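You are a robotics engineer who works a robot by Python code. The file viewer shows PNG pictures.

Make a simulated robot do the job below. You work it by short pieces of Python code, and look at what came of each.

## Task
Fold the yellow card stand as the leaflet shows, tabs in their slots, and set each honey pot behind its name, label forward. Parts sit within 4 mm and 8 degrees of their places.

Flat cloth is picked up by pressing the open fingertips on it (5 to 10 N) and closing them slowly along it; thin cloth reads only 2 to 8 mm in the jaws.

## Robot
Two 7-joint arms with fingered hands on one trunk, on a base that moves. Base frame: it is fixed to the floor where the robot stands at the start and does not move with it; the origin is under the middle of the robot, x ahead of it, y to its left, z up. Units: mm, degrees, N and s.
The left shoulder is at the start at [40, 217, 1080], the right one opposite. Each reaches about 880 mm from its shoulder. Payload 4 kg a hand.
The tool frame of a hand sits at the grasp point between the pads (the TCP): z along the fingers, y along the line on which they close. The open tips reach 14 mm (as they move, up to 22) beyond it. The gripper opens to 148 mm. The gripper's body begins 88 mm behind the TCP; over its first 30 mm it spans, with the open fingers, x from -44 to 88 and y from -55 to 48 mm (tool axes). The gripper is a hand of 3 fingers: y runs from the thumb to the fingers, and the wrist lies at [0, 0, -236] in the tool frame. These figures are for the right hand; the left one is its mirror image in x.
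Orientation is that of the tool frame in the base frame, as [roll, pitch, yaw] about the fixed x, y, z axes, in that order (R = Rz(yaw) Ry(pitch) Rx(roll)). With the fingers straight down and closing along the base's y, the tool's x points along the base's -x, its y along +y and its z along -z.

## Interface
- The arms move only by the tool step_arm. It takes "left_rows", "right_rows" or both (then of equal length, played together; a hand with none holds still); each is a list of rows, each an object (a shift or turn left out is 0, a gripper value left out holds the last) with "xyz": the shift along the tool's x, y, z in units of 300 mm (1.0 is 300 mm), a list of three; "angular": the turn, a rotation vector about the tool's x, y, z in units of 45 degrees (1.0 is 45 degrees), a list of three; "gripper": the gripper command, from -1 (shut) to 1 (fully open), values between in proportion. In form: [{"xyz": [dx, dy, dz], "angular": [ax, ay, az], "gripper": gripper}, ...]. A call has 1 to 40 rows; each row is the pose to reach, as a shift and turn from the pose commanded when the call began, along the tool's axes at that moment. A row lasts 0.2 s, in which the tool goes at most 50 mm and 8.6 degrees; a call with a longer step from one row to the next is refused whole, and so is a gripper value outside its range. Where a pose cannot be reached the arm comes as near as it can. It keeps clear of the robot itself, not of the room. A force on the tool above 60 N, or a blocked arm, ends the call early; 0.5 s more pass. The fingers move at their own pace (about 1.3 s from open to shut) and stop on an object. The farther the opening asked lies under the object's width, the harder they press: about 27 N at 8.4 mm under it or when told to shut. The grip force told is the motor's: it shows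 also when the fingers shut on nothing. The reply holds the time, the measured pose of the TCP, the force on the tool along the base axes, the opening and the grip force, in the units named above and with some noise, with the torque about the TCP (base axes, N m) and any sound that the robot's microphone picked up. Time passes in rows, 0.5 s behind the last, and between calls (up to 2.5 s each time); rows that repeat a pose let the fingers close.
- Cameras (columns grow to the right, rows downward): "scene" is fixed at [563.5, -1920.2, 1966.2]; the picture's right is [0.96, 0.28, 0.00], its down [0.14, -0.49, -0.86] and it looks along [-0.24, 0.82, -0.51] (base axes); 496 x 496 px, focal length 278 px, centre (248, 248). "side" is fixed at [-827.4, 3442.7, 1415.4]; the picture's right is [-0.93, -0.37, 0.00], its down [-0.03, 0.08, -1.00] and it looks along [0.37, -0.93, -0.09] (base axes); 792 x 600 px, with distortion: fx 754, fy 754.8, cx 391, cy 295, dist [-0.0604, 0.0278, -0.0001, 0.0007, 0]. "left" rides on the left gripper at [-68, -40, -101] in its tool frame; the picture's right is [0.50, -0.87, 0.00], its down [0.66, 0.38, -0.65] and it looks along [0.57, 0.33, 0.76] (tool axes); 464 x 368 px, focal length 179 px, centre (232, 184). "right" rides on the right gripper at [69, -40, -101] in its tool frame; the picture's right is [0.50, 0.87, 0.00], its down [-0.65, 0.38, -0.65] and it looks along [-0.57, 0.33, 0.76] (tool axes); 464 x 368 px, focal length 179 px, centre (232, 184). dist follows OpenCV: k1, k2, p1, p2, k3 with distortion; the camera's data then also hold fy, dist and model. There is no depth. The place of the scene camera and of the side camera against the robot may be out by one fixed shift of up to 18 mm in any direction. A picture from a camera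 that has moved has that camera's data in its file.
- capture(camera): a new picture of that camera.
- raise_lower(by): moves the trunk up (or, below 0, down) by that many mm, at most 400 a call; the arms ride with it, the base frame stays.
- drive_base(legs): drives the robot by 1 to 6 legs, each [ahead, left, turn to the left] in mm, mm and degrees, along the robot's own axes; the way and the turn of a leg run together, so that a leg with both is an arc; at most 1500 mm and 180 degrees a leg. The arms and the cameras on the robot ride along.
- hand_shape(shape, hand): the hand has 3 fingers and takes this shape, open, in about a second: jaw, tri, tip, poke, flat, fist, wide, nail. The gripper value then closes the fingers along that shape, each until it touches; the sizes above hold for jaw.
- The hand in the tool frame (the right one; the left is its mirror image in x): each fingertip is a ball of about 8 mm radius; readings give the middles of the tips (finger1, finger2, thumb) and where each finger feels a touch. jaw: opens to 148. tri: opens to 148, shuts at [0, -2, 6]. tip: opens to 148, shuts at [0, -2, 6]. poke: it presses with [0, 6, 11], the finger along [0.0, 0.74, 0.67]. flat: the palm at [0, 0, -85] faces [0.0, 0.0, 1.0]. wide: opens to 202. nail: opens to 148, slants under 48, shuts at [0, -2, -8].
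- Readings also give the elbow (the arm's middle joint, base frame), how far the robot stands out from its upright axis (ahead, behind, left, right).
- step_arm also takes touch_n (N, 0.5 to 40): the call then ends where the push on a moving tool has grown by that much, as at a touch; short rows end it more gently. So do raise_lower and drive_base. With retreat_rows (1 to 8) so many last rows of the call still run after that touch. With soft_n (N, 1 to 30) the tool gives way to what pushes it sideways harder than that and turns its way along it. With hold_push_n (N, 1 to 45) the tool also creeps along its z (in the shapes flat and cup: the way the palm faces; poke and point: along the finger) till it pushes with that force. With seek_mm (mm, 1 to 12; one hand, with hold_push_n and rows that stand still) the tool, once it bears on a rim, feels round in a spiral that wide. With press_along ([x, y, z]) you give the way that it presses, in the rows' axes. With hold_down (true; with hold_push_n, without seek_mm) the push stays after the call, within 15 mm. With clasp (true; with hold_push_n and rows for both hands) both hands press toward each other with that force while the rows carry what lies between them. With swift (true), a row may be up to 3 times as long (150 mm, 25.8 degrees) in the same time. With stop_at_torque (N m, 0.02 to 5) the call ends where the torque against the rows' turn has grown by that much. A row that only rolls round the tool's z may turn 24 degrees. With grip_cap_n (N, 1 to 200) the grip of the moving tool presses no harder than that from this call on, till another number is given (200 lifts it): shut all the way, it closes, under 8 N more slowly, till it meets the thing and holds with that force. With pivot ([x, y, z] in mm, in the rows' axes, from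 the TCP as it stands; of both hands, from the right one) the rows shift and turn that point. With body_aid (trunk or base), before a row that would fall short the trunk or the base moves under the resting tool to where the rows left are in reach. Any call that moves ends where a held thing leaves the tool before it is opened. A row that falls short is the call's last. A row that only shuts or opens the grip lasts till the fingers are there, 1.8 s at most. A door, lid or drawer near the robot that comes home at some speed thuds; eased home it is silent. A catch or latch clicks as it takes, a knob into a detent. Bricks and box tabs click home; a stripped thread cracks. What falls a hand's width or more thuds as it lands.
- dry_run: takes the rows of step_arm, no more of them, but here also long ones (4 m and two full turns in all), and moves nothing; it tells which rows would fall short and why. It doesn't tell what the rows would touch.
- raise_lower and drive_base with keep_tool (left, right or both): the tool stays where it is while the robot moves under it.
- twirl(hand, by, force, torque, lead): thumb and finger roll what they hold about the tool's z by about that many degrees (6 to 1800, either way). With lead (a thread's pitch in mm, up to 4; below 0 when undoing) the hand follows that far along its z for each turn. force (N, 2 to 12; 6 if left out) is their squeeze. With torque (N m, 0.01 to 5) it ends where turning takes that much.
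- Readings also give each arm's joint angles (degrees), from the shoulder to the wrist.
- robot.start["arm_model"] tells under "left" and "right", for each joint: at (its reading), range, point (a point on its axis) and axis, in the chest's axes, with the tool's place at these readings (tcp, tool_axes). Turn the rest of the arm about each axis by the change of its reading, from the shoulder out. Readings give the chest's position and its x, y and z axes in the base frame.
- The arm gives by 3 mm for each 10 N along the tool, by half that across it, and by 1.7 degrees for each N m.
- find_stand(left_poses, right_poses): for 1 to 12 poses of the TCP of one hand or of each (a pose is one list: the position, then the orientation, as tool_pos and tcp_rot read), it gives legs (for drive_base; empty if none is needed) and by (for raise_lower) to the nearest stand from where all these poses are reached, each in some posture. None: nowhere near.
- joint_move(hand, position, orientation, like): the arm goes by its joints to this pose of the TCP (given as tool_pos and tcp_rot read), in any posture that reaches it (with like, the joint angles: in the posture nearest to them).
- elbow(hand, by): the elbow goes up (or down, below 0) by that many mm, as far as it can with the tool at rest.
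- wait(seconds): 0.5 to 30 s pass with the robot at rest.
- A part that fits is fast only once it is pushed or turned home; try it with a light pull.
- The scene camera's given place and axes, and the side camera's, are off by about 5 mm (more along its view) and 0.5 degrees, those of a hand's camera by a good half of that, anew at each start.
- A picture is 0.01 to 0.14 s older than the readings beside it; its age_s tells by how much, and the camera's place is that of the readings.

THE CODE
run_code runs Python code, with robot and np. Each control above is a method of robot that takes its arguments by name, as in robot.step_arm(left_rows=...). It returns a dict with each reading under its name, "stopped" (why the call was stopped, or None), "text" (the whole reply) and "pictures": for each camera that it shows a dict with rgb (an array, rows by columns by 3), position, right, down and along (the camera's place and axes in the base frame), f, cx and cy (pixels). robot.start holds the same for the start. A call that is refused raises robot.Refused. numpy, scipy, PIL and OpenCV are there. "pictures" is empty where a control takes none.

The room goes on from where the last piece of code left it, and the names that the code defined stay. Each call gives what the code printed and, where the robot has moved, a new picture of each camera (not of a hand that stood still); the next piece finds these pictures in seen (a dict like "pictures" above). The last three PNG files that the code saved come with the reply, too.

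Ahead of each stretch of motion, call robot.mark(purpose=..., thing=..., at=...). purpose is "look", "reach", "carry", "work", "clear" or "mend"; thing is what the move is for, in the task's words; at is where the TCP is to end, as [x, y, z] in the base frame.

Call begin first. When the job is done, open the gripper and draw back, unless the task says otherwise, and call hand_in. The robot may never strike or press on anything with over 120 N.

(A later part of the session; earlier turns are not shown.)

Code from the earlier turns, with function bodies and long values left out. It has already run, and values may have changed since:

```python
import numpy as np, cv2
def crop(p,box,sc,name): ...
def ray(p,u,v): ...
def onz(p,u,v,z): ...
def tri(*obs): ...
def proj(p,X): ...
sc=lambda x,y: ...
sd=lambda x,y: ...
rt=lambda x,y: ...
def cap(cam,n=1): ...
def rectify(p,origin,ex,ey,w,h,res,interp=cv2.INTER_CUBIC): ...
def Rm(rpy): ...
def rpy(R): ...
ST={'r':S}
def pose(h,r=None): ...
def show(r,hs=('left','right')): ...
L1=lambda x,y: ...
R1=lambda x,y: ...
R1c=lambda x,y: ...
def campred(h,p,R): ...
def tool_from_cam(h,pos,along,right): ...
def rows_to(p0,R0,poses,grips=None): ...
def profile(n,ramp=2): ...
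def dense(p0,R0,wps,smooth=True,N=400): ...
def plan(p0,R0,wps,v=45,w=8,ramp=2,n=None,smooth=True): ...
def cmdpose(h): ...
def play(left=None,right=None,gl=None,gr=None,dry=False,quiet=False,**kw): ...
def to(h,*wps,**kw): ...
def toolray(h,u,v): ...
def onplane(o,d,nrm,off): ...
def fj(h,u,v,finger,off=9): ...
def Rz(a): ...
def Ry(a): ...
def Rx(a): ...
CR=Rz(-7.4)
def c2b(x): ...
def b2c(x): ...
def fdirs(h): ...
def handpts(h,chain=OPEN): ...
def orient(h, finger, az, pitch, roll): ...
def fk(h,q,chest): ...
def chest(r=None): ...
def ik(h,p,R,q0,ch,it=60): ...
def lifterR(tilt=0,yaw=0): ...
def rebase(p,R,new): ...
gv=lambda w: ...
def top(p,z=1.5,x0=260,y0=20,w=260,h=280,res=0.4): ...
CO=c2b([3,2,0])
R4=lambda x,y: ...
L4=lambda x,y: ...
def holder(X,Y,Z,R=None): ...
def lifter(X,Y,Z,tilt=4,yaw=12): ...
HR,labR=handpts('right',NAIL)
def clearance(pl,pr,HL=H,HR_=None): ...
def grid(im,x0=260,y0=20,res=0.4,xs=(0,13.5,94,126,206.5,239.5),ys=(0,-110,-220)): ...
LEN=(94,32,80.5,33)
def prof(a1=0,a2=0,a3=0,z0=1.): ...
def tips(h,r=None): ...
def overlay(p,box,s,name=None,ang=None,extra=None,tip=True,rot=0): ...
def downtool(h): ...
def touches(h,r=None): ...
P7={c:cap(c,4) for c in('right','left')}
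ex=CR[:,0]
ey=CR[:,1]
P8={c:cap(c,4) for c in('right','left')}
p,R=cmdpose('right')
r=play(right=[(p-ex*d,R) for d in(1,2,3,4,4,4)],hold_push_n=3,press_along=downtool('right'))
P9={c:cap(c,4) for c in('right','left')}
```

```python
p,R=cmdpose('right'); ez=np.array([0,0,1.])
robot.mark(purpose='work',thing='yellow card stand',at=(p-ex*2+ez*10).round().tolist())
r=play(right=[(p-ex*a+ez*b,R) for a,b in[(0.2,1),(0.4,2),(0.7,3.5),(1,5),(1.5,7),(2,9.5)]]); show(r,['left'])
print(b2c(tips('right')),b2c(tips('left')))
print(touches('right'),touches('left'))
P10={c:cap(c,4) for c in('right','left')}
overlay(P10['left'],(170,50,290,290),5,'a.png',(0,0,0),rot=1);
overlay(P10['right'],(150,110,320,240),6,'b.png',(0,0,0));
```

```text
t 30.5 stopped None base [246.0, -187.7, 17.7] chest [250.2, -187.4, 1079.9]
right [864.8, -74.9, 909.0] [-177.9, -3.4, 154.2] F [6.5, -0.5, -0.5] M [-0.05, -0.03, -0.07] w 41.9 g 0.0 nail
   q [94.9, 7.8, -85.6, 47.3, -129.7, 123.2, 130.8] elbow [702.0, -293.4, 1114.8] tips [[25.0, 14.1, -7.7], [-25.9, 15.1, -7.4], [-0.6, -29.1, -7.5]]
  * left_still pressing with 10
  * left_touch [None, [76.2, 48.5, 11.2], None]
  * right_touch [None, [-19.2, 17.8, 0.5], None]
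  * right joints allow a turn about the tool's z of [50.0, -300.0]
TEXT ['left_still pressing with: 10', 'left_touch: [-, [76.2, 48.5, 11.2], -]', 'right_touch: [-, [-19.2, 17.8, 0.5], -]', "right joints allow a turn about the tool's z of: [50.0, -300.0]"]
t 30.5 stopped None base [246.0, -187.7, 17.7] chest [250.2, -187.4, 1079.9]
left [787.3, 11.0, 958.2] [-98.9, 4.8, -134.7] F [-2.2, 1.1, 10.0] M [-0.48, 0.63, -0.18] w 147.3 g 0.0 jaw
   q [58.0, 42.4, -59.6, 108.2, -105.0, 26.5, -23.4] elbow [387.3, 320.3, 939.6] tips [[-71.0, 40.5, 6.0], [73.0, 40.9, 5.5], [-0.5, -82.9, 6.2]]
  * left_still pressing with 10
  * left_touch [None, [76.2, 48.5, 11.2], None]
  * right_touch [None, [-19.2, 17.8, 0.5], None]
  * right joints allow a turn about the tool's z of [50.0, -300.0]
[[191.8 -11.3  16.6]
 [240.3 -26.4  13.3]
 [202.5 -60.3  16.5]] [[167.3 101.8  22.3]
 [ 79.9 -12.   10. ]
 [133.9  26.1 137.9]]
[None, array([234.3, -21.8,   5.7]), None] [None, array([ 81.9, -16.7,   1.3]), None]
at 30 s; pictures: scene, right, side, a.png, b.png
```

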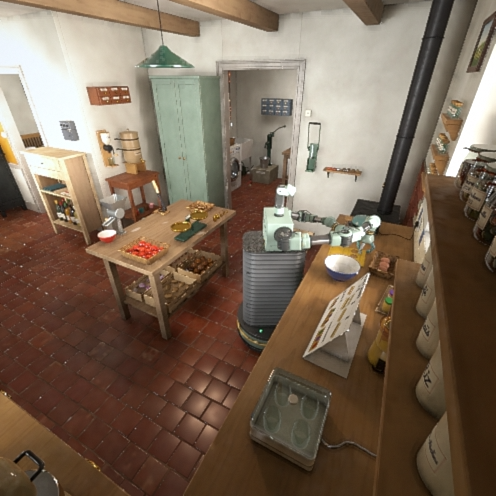

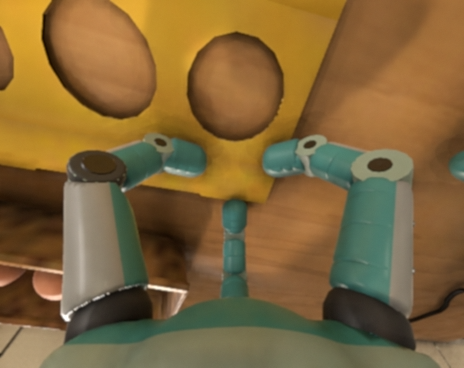

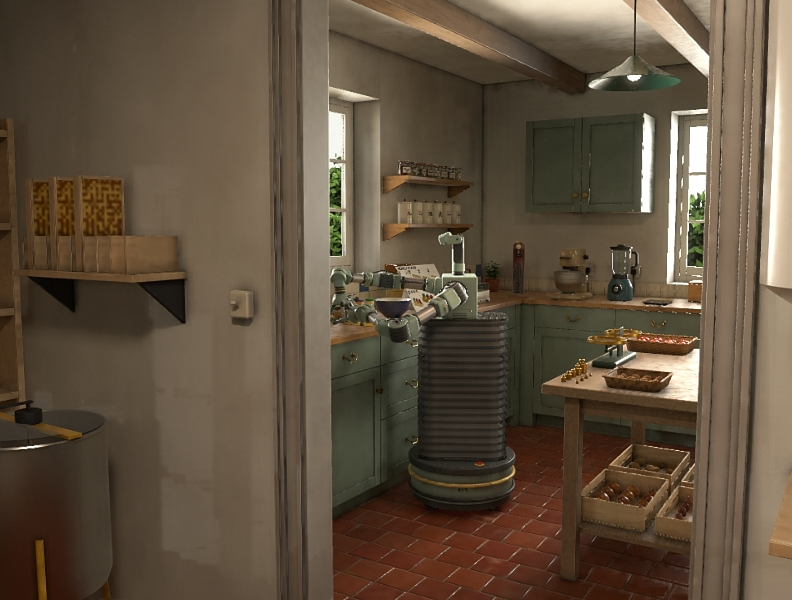

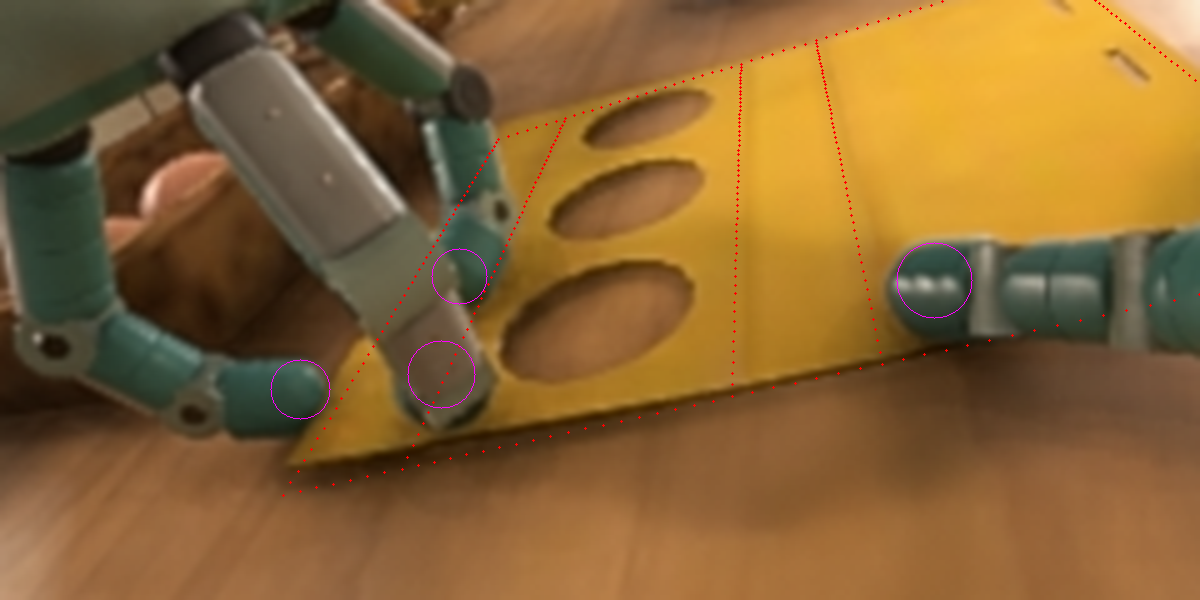

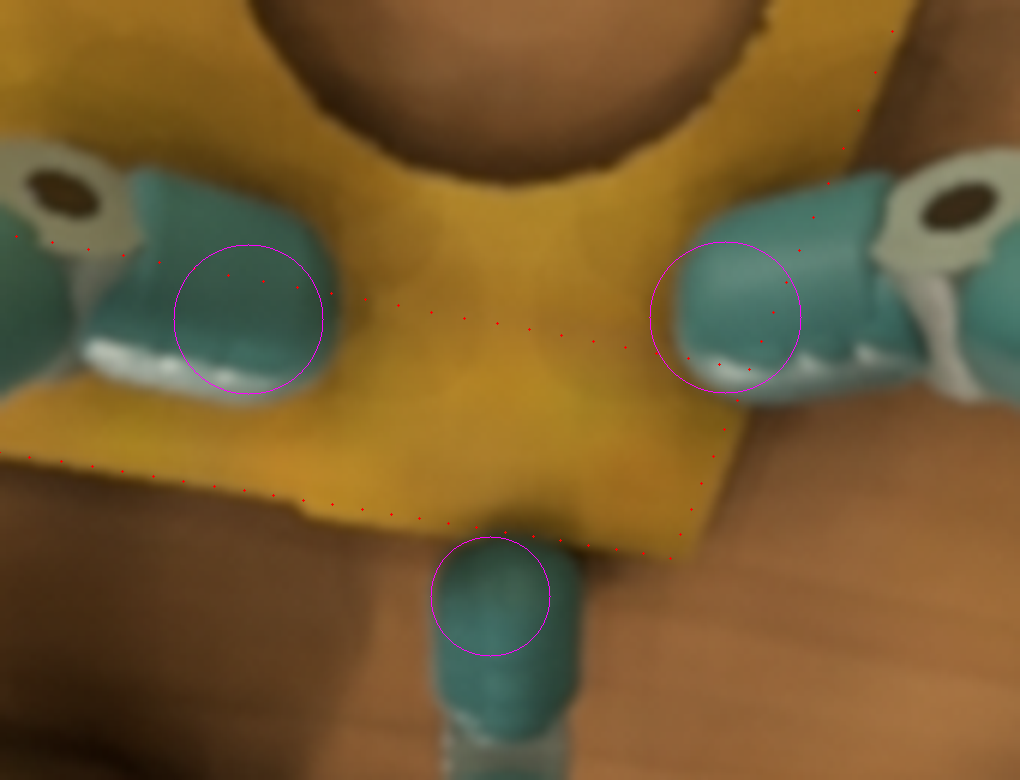

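```python
NT=np.array([-20.,16,0.4])
def arcrows(p,R,hx,hz,a1,n,yaw=0):
    c=b2c(p+R@NT); rad=np.hypot(c[0]-hx,c[2]-hz); a0=np.degrees(np.arctan2(c[2]-hz,c[0]-hx)); out=[]
    for t in profile(n,1):
        a=np.radians(a0+(a1-a0)*t); Ri=Rz(yaw*t)@R
        out.append((c2b([hx+rad*np.cos(a),c[1],hz+rad*np.sin(a)])-Ri@NT,Ri))
    return out,a0,rad
p,R=cmdpose('right')
for a in(20,30,40,45,50,60):
    rows,a0,rad=arcrows(p,R,90,0,a,4); print(a,clearance(pose('left'),rows[-1]),clearance(pose('left'),arcrows(p,R,90,0,a,4,15)[0][-1]))
rows,a0,rad=arcrows(p,R,90,0,22,8); print(a0,rad)
def along_card(a): return (pose('right')[1].T@(-ex*np.cos(np.radians(a))-ez*np.sin(np.radians(a)))).tolist()
robot.mark(purpose='work',thing='yellow card stand',at=rows[-1][0].round().tolist())
r=play(right=rows,hold_push_n=4.5,press_along=along_card(13)); show(r,['left'])
print(b2c(tips('right')),b2c(tips('left')))
print(touches('right'),touches('left'))
P11={c:cap(c,3) for c in('right','left')}
overlay(P11['left'],(170,30,330,290),4.5,'a.png',(22,0,0),rot=1);
```

```text
20 (22, 'th', 'f1') (26, 'th', 'f1')
30 (4, 'th', 'f1') (11, 'th', 'f1')
40 (-8, 'th', 'f1') (8, 'th', 'f1')
45 (-6, 'th', 'f1') (12, 'th', 'f1')
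50 (0, 'th', 'f1') (17, 'th', 'f1')
60 (14, 'th', 'f1') (30, 'th', 'f1')
3.155992105834621 145.04231240047093
t 32.7 stopped None base [246.0, -187.7, 17.7] chest [249.7, -187.5, 1079.9]
right [856.5, -72.9, 958.0] [-177.9, -3.4, 154.4] F [4.1, -0.9, 1.9] M [0.04, -0.02, -0.05] w 41.3 g 0.0 nail
   q [100.0, 7.4, -86.9, 46.9, -128.2, 127.7, 128.7] elbow [699.4, -292.0, 1146.8] tips [[25.0, 14.1, -7.7], [-22.8, 13.7, -8.1], [-0.6, -29.1, -7.5]]
  * left_still pressing with 10
  * left_touch [None, [74.5, 48.0, 11.6], None]
  * right_touch [None, [-17.0, 16.4, -1.2], None]
  * right joints allow a turn about the tool's z of [60.0, -300.0]
TEXT ['left_still pressing with: 10', 'left_touch: [-, [74.5, 48.0, 11.6], -]', 'right_touch: [-, [-17.0, 16.4, -1.2], -]', "right joints allow a turn about the tool's z of: [60.0, -300.0]"]
t 32.7 stopped None base [246.0, -187.7, 17.7] chest [249.7, -187.5, 1079.9]
left [787.9, 10.6, 957.4] [-99.0, 4.7, -134.8] F [-3.8, 0.3, 9.1] M [-0.49, 0.62, -0.2] w 147.7 g 0.1 jaw
   q [58.1, 42.5, -59.7, 108.1, -104.5, 26.7, -23.8] elbow [387.2, 319.8, 942.2] tips [[-71.0, 40.5, 6.0], [72.7, 40.8, 5.8], [-0.5, -82.9, 6.2]]
  * left_still pressing with 10
  * left_touch [None, [74.5, 48.0, 11.6], None]
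  * right_touch [None, [-17.0, 16.4, -1.2], None]
  * right joints allow a turn about the tool's z of [60.0, -300.0]
[[183.2 -10.4  65.6]
 [228.5 -25.7  63.2]
 [194.1 -59.4  65.5]] [[167.9 101.4  21.4]
 [ 80.8 -12.3   9.4]
 [134.7  25.8 137.1]]
[None, array([223.3, -21.4,  56.6]), None] [None, array([ 83.7, -15.9,   1.2]), None]
at 33 s; pictures: scene, right, side, a.png
```

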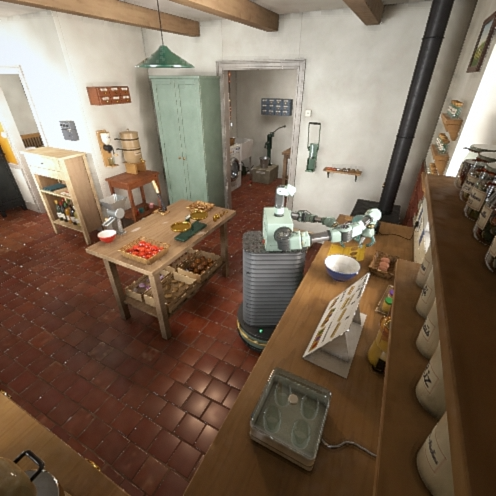

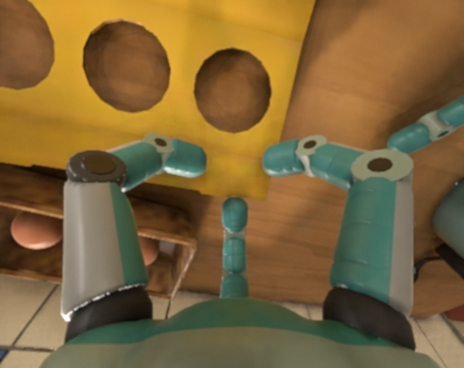

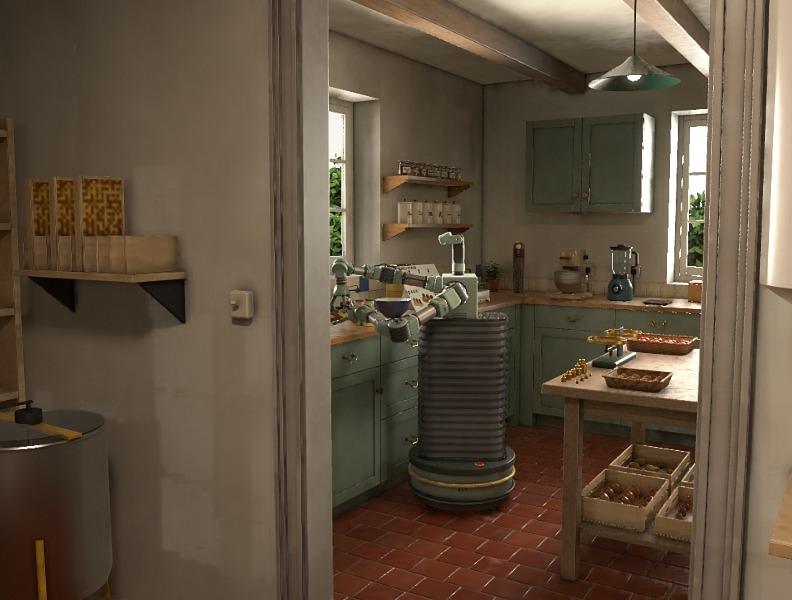

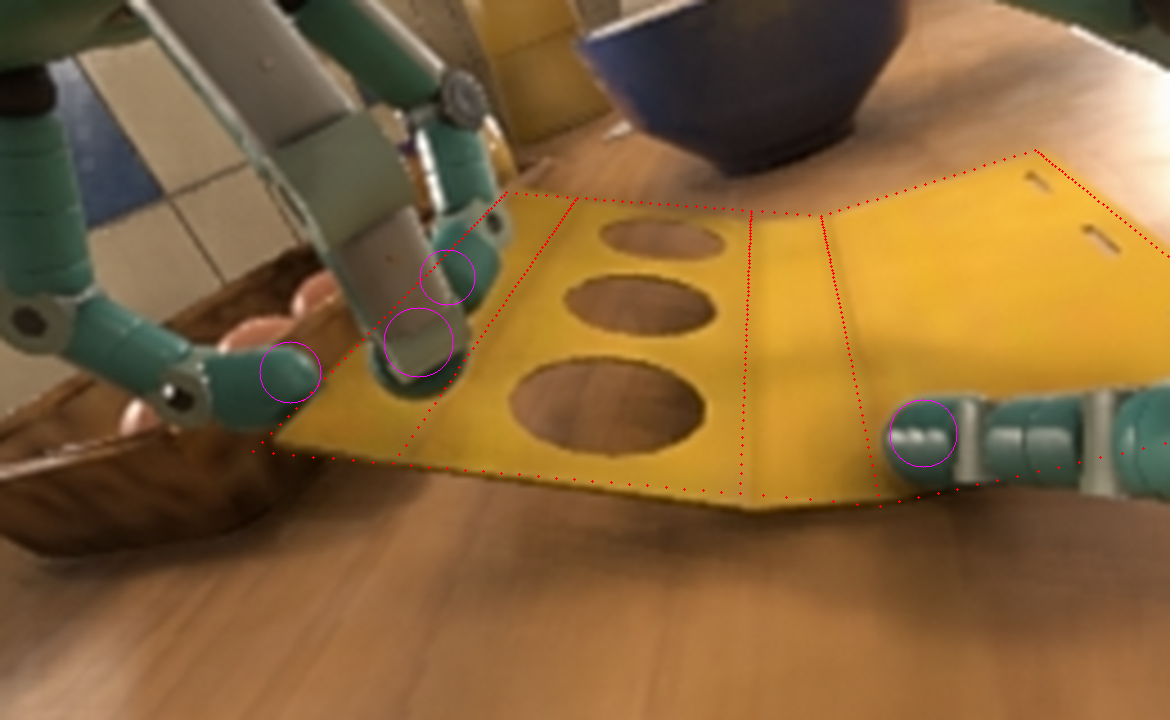

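```python
from scipy.optimize import least_squares
CO0=CO.copy();CR0=CR.copy()
def cardpt(s,Y,ang,z0=0.):
    q=prof(*ang,z0=z0); cs=np.r_[0,np.cumsum(LEN)]
    return np.array([np.interp(s,cs,q[:,0]),Y,np.interp(s,cs,q[:,1])])
SC=dict(f=0,slot=13.5,c1=94,c2=126,hole=166,c3=206.5,e=239.5)
def unrot(p,box,s,rot=1):
    W=(box[2]-box[0])*s;Hh=(box[3]-box[1])*s
    if rot==1: return lambda x,y:(p,box[0]+(W-y)/s,box[1]+x/s)
    if rot==2: return lambda x,y:(p,box[0]+(W-x)/s,box[1]+(Hh-y)/s)
    return lambda x,y:(p,box[0]+x/s,box[1]+y/s)
def fit(obs,ang0,prior=0.15,apply=True):
    global CO,CR,ex,ey
    def W(x,s,Y): return CO+CR@(Rz(x[2])@cardpt(SC.get(s,s),Y,x[3:6])+[x[0],x[1],0])
    def res(x): return np.r_[np.concatenate([proj(p,W(x,s,Y))[0]-[u,v] for (p,u,v),s,Y in obs]),x[:3]*prior,(x[3:]-ang0)*0.01]
    o=least_squares(res,np.r_[0,0,0,ang0]);x=o.x
    print('shift',x[:3],'angles',x[3:],'rms px',round(float(np.sqrt((o.fun[:-6]**2).mean())),2))
    if apply: CO=CO+CR@[x[0],x[1],0];CR=CR@Rz(x[2]);ex=CR[:,0];ey=CR[:,1]
    return x[3:]
U=unrot(P11['left'],(170,30,330,290),4.5)
ang=fit([(U(272,441),'e',0),(U(755,510),'c2',0),(U(1043,153),'f',-220),(U(505,190),'e',-220),(U(607,406),'hole',-40),(U(640,305),'hole',-110),(U(662,238),'hole',-180),(U(1101,240),'slot',-110),(U(1039,181),'slot',-180),((P11['right'],266,198),'e',0)],[12,13,3])
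print(prof(*ang),b2c(tips('right')),b2c(tips('left')))
overlay(P11['left'],(170,30,330,290),4.5,'a.png',ang,rot=1);overlay(P11['right'],(0,0,464,240),3,'b.png',ang);
```

```text
shift [-4.5 -2.5  0.5] angles [12.3 11.2  6. ] rms px 1.15
[[  0.    1. ]
 [ 94.    1. ]
 [125.3   7.8]
 [199.1  39.9]
 [227.8  56.2]] [[187.7  -9.6  65.6]
 [232.8 -25.3  63.2]
 [198.1 -58.7  65.5]] [[173.4 102.3  21.4]
 [ 85.2 -10.5   9.4]
 [139.5  27.  137.1]]
at 33 s; pictures: a.png, b.png
```

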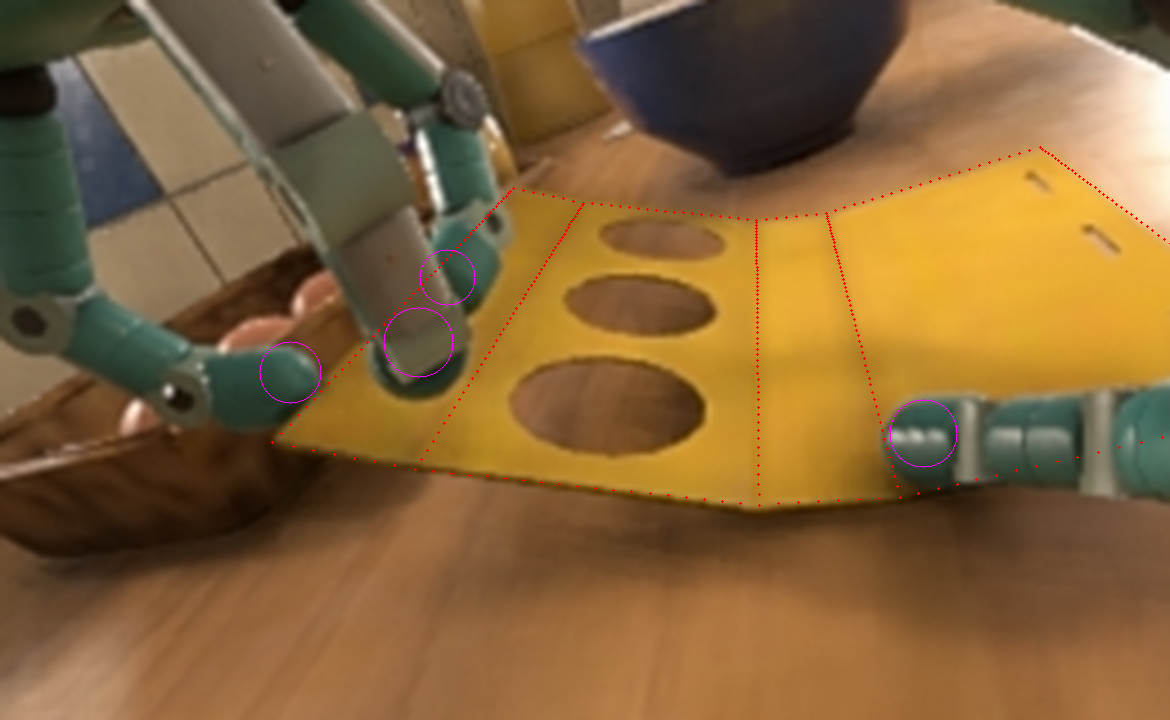

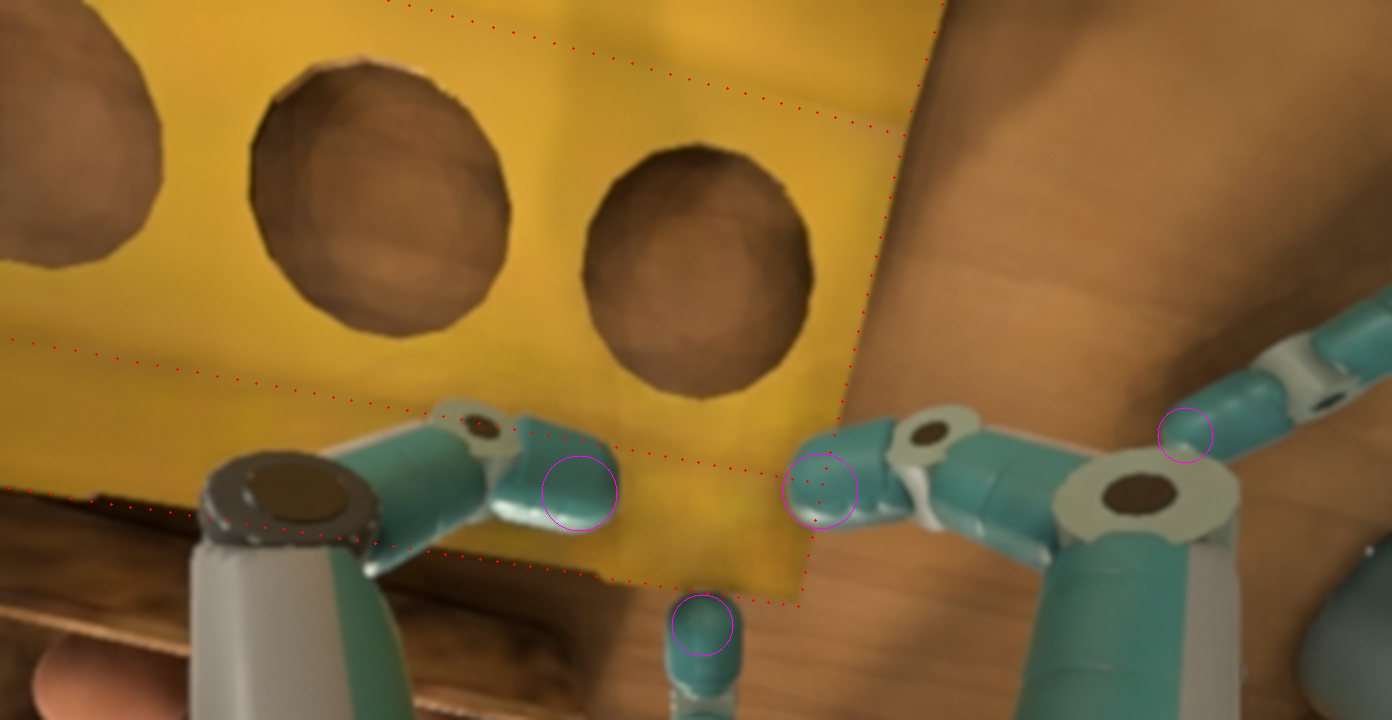

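```python
r=robot.wait(seconds=1.5); show(r)
F=-np.array(r.get('right_mean force',r['right_wrist_force']))@CR; q=prof(*ang)
print('F on card',np.round(F*100)/100, [round(float((q[4,0]-q[i,0])*F[2]-(q[4,1]-q[i,1])*F[0])) for i in(1,2,3)])
```

```text
t 34.2 stopped None base [246.0, -187.7, 17.7] chest [249.0, -189.7, 1079.7]
left [787.5, 10.7, 957.3] [-99.1, 4.7, -134.9] F [-2.9, 0.6, 9.4] M [-0.46, 0.64, -0.26] w 147.7 g 0.1 jaw
   q [58.2, 42.5, -59.7, 108.1, -104.3, 26.7, -24.0] elbow [387.2, 319.8, 942.2] tips [[-71.0, 40.5, 6.0], [71.0, 40.9, 6.6], [-0.5, -82.9, 6.2]]
right [855.8, -73.0, 956.8] [-178.1, -3.5, 154.4] F [2.7, -0.5, 1.3] M [0.0, -0.01, -0.06] w 41.8 g 0.0 nail
   q [99.9, 7.4, -86.9, 47.1, -128.1, 127.8, 128.7] elbow [699.4, -292.0, 1146.8] tips [[25.0, 14.1, -7.7], [-25.4, 14.1, -8.1], [-0.6, -29.1, -7.5]]
  * left_mean force [-3.29, 0.77, 9.46]
  * left_still pressing with 10
  * left_touch [None, [74.9, 48.1, 12.3], None]
  * right_mean force [3.58, -0.29, 0.9]
  * right_touch [None, [-17.9, 16.6, 0.5], None]
F on card [-3.6 -0.1 -0.9] [78, 81, 32]
at 34 s; pictures: scene, side
```

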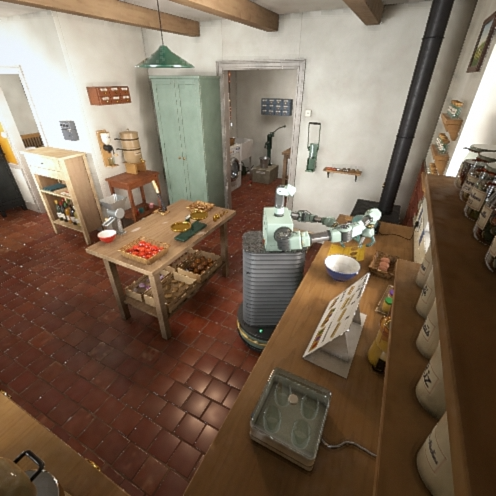

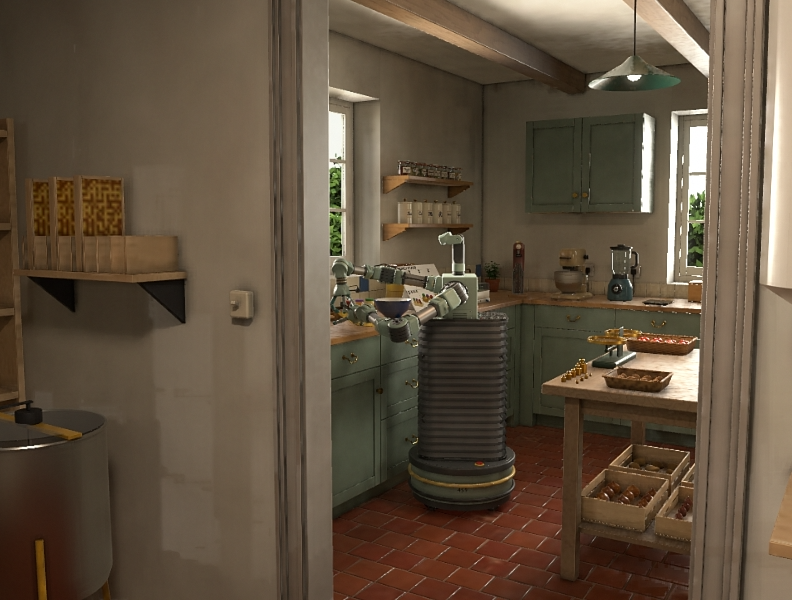

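```python
NT=np.array([-18.,16.5,0.])
p,R=cmdpose('right')
rows,a0,rad=arcrows(p,R,94,0,42,8,22); print(a0,rad,[clearance(pose('left'),x) for x in rows])
rows=[(pp-(ex*np.cos(.6)+ez*np.sin(.6))*1.0*(i+1)/8,RR) for i,(pp,RR) in enumerate(rows)]
if min(clearance(pose('left'),x)[0] for x in rows)>=6:
    robot.mark(purpose='work',thing='yellow card stand',at=rows[-1][0].round().tolist())
    r=play(right=rows,hold_push_n=4,press_along=along_card(30)); show(r,['left'])
    print(b2c(tips('right')),b2c(tips('left')))
    print(touches('right'),touches('left'))
    P12={c:cap(c,2) for c in('right','left')}
    overlay(P12['left'],(170,30,350,290),4.5,'a.png',(28,16,8),rot=1);
```

```text
22.021056667382993 144.43385496331803 [(16, 'th', 'f1'), (11, 'th', 'f1'), (7, 'th', 'f1'), (5, 'th', 'f1'), (6, 'th', 'f1'), (9, 'th', 'f1'), (15, 'th', 'f1'), (18, 'th', 'f1')]
at 34 s; pictures: none, as the robot has not moved
```

```python
def arcrows(p,R,hx,hz,a1,n,yaw=0,dr=0):
    c=b2c(p+R@NT); rad=np.hypot(c[0]-hx,c[2]-hz); a0=np.degrees(np.arctan2(c[2]-hz,c[0]-hx)); out=[]
    for i,t in enumerate(profile(n,1)):
        a=np.radians(a0+(a1-a0)*t); Ri=Rz(yaw*(1-(1-(i+1)/n)**2))@R; rr=rad+dr*t
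        out.append((c2b([hx+rr*np.cos(a),c[1],hz+rr*np.sin(a)])-Ri@NT,Ri))
    return out,a0,rad
rows,a0,rad=arcrows(p,R,94,0,44,8,22,-1); cl=[clearance(pose('left'),x)[0] for x in rows]; print(cl)
if min(cl)>=9:
    robot.mark(purpose='work',thing='yellow card stand',at=rows[-1][0].round().tolist())
    r=play(right=rows,hold_push_n=4,press_along=along_card(30)); show(r,['left'])
    print(b2c(tips('right')),b2c(tips('left')))
    print(touches('right'),touches('left'))
    P12={c:cap(c,2) for c in('right','left')}
    overlay(P12['left'],(170,30,350,290),4.5,'a.png',(28,16,8),rot=1);
```

```text
[16, 12, 10, 9, 11, 14, 18, 19]
t 36.4 stopped None base [245.9, -187.7, 17.7] chest [248.7, -189.8, 1079.7]
right [827.3, -76.9, 1002.5] [-177.9, -3.6, 176.5] F [0.5, 0.1, 0.7] M [0.01, -0.01, -0.01] w 41.3 g 0.0 nail
   q [106.1, 8.9, -90.3, 54.0, -123.7, 131.3, 110.1] elbow [692.4, -303.2, 1180.5] tips [[25.0, 14.1, -7.7], [-21.7, 14.8, -9.0], [-0.6, -29.1, -7.5]]
  * left_still pressing with 10
  * left_touch [None, [74.2, 47.6, 12.4], None]
  * right joints allow a turn about the tool's z of [80.0, -280.0]
TEXT ['left_still pressing with: 10', 'left_touch: [-, [74.2, 47.6, 12.4], -]', "right joints allow a turn about the tool's z of: [80.0, -280.0]"]
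t 36.4 stopped None base [245.9, -187.7, 17.7] chest [248.7, -189.8, 1079.7]
left [787.6, 10.2, 956.9] [-99.1, 4.7, -134.9] F [-3.1, -0.3, 10.4] M [-0.49, 0.62, -0.16] w 147.7 g 0.1 jaw
   q [58.0, 42.4, -59.7, 108.1, -104.5, 26.6, -23.8] elbow [387.0, 319.8, 940.6] tips [[-71.0, 40.5, 6.0], [69.6, 41.7, 5.8], [-0.3, -82.0, 5.6]]
  * left_still pressing with 10
  * left_touch [None, [74.2, 47.6, 12.4], None]
  * right joints allow a turn about the tool's z of [80.0, -280.0]
[[152.5 -25.7 110.2]
 [199.1 -22.2 108.6]
 [180.6 -67.3 110. ]] [[173.2 101.8  20.9]
 [ 86.7  -8.3   8.2]
 [138.7  26.8 135.7]]
[None, None, None] [None, array([ 88.6, -14.9,   1. ]), None]
at 36 s; pictures: scene, right, side, a.png
```

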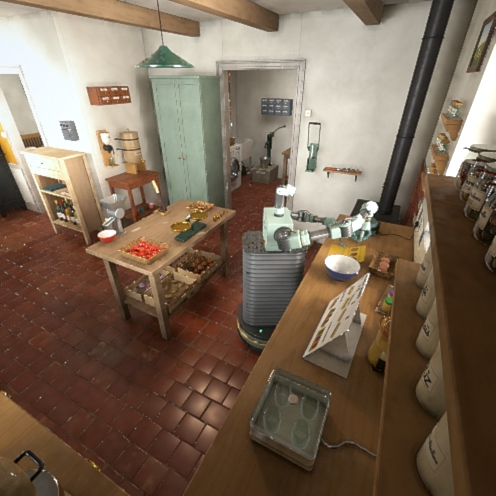

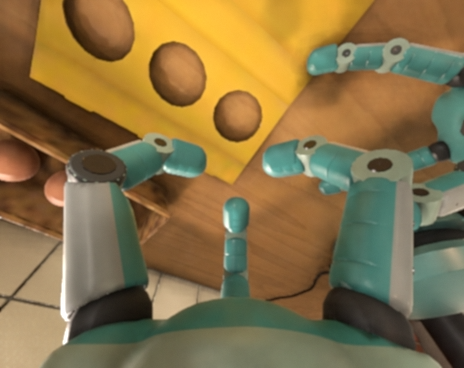

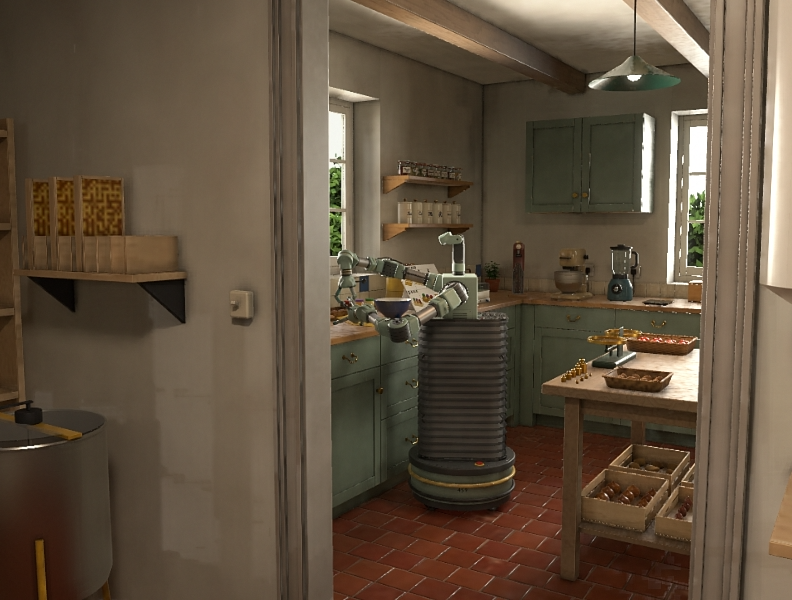

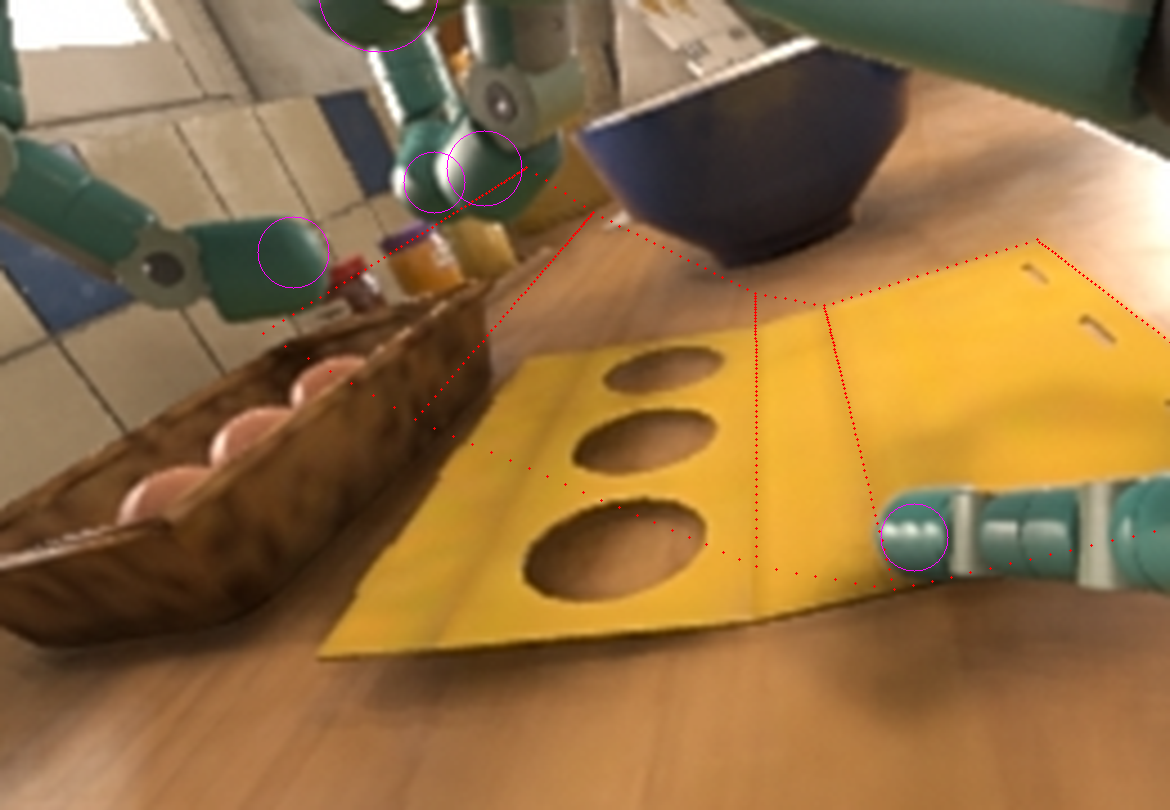

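```python
P12={c:cap(c,4) for c in('right','left')}
U=unrot(P12['left'],(170,30,350,290),4.5)
ob=[(U(317,658),'e',0),(U(755,620),'c2',0),(U(1038,243),'f',-220),(U(525,358),'e',-220),(U(615,550),'hole',-40),(U(644,441),'hole',-110),(U(663,370),'hole',-180),(U(1097,329),'slot',-110),(U(1034,273),'slot',-180),
((P12['right'],232.5,184),'e',0),((P12['right'],29.5,76),'e',-220),((P12['right'],237.5,116),'hole',-40),((P12['right'],177.5,73.5),'hole',-110)]
ang=fit(ob,[2,8,1]); print(prof(*ang),b2c(tips('left')))
overlay(P12['left'],(170,30,350,290),4.5,'a.png',ang,rot=1);overlay(P12['right'],(0,0,464,240),3,'b.png',ang);
```

```text
shift [-0.1 -0.3 -0.2] angles [1.3 7.  5.2] rms px 0.92
[[  0.    1. ]
 [ 94.    1. ]
 [126.    1.7]
 [205.6  13.5]
 [237.7  21.2]] [[172.9 102.8  20.9]
 [ 86.8  -7.6   8.2]
 [138.6  27.6 135.7]]
at 36 s; pictures: a.png, b.png
```

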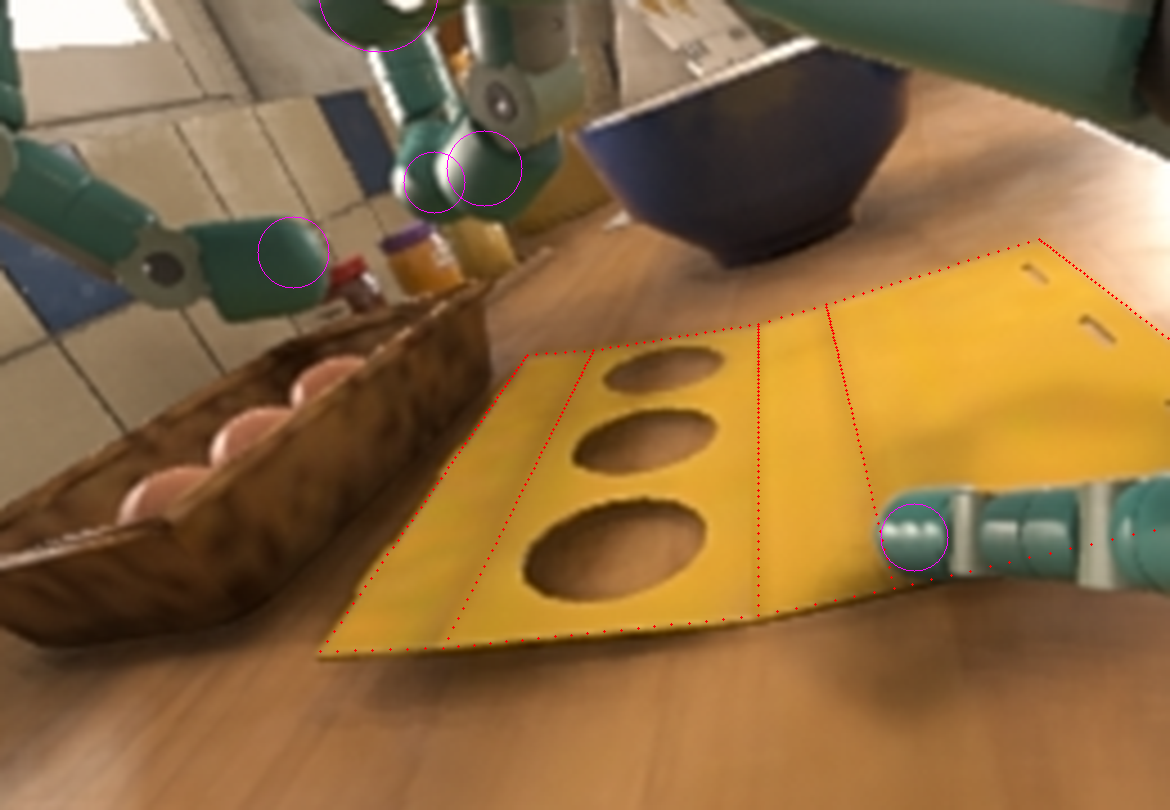

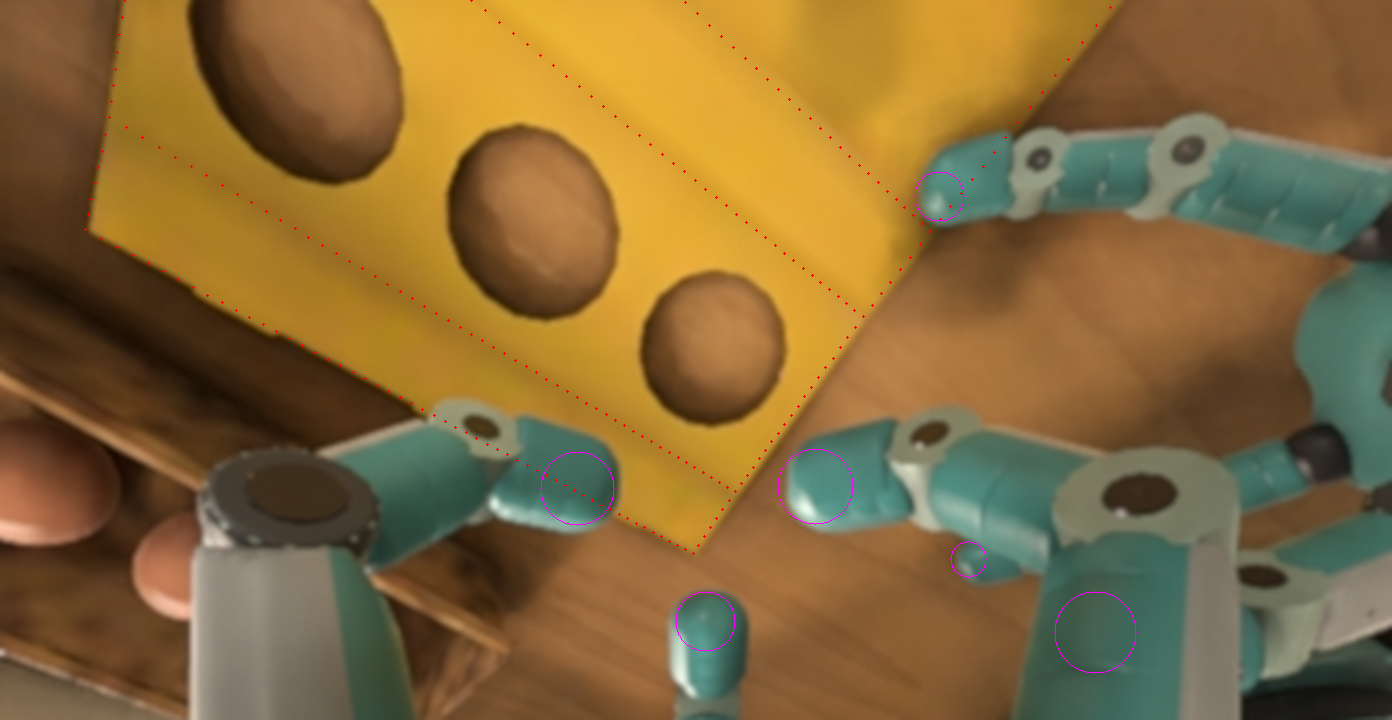

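```python
TP=np.array([0,3.4,4.7])
def poke(X,Y,Z,az=0,tilt=0,side=0):
    R=CR@Rx(side)@Ry(tilt)@Rz(az)@orient('right','th',0,90,180); return c2b([X,Y,Z])-R@TP,R
def pokepts():
    out=[];lb=[]
    for k,d in fdirs('right').items():
        ch=[(40,-100,13),(29,-39,11.5),(10.6,-8.4,9.5),(-3.4,4.7,8.5)] if k=='th' else [(40,-100,13),(65.5,-46,11.5),(40,-23.5,9.5),(17,-31.5,8.5)]
        for a,b in zip(ch[:-1],ch[1:]):
            for t in np.linspace(0,1,6):
                q=np.array(a)*(1-t)+np.array(b)*t; out.append(np.r_[d*q[0]+[0,0,q[1]],q[2]])
    return np.vstack([np.array(out),HR[len(out):]])
HP=pokepts()
pp=poke(246,-50,85,-10); print(pp[0],rpy(pp[1]),(pp[1]@fdirs('right')['th'])@CR)
pr_=to('right',pp,v=30); print([clearance(pose('left'),x)[0] for x in pr_])
r=play(right=pr_+plan(*pp,[poke(250,-35,9,-10)]),dry=True)
if 'short' not in r['text']:
    robot.mark(purpose='mend',thing='yellow card stand',at=poke(250,-35,9,-10)[0].round().tolist())
    r=play(right=pr_)
    r=robot.hand_shape(shape='poke',hand='right'); show(r)
    print(b2c(tips('right')))
    P13={c:cap(c,3) for c in('right','left')}
    overlay(P13['left'],(170,0,350,290),4,'a.png',ang,rot=1);overlay(P13['right'],(0,0,464,300),3,'b.png',ang);
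```

```text
[896.5 -98.6 990.7] [-180.     0.  -107.1] [ 1.  -0.2  0. ]
[22, 27, 35, 44, 54, 65, 70, 73, 72, 71, 70, 70]
14 rows; every row is in reach
right fingertips at the last pose, as now bent (base frame): [[883.0, -104.0, 922.0], [895.0, -58.0, 923.0], [931.0, -92.0, 922.0]]
t 40.2 stopped None base [246.0, -187.7, 17.7] chest [248.9, -189.7, 1079.7]
right [896.4, -98.2, 990.0] [-179.9, 0.1, -107.1] F [0.9, -0.7, 0.2] M [0.01, -0.03, 0.02] w 42.0 g 0.1 nail
   q [106.7, 6.0, -100.8, 36.4, -114.3, 120.9, 23.6] elbow [690.7, -285.3, 1181.5] tips [[25.0, 14.1, -7.7], [-23.8, 15.2, -8.5], [-0.6, -29.1, -7.5]]
  * left_still pressing with 10
  * left_touch [None, [74.3, 47.8, 13.1], None]
  * right joints allow a turn about the tool's z of [160.0, -190.0]
TEXT ['left_still pressing with: 10', 'left_touch: [-, [74.3, 47.8, 13.1], -]', "right joints allow a turn about the tool's z of: [160.0, -190.0]"]
t 41.8 stopped None base [246.0, -187.7, 17.7] chest [249.0, -189.8, 1079.7]
left [788.4, 11.0, 957.7] [-98.8, 4.7, -134.5] F [-0.7, 0.5, 9.9] M [-0.52, 0.52, -0.07] w 147.0 g 0.0 jaw
   q [57.9, 42.3, -59.6, 108.1, -105.1, 26.4, -23.3] elbow [388.2, 321.4, 938.7] tips [[-71.0, 40.5, 6.0], [71.7, 40.8, 5.6], [-0.3, -82.0, 5.6]]
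right [896.4, -98.2, 990.0] [-179.9, 0.0, -107.1] F [0.3, 0.2, 1.0] M [-0.02, 0.0, 0.01] w 0.0 g 0.0 poke
   q [106.7, 6.0, -100.8, 36.4, -114.3, 120.9, 23.7] elbow [690.7, -285.3, 1181.5] tips [[14.8, 7.5, -30.2], [-14.7, 7.9, -30.8], [0.5, 2.9, 5.6]]
  * left_still pressing with 10
  * left_touch [None, [75.1, 47.7, 12.1], None]
[[239.2 -63.5 119.2]
 [243.9 -34.4 119.8]
 [246.3 -50.2  83.4]]
at 42 s; pictures: scene, right, side, a.png, b.png
```

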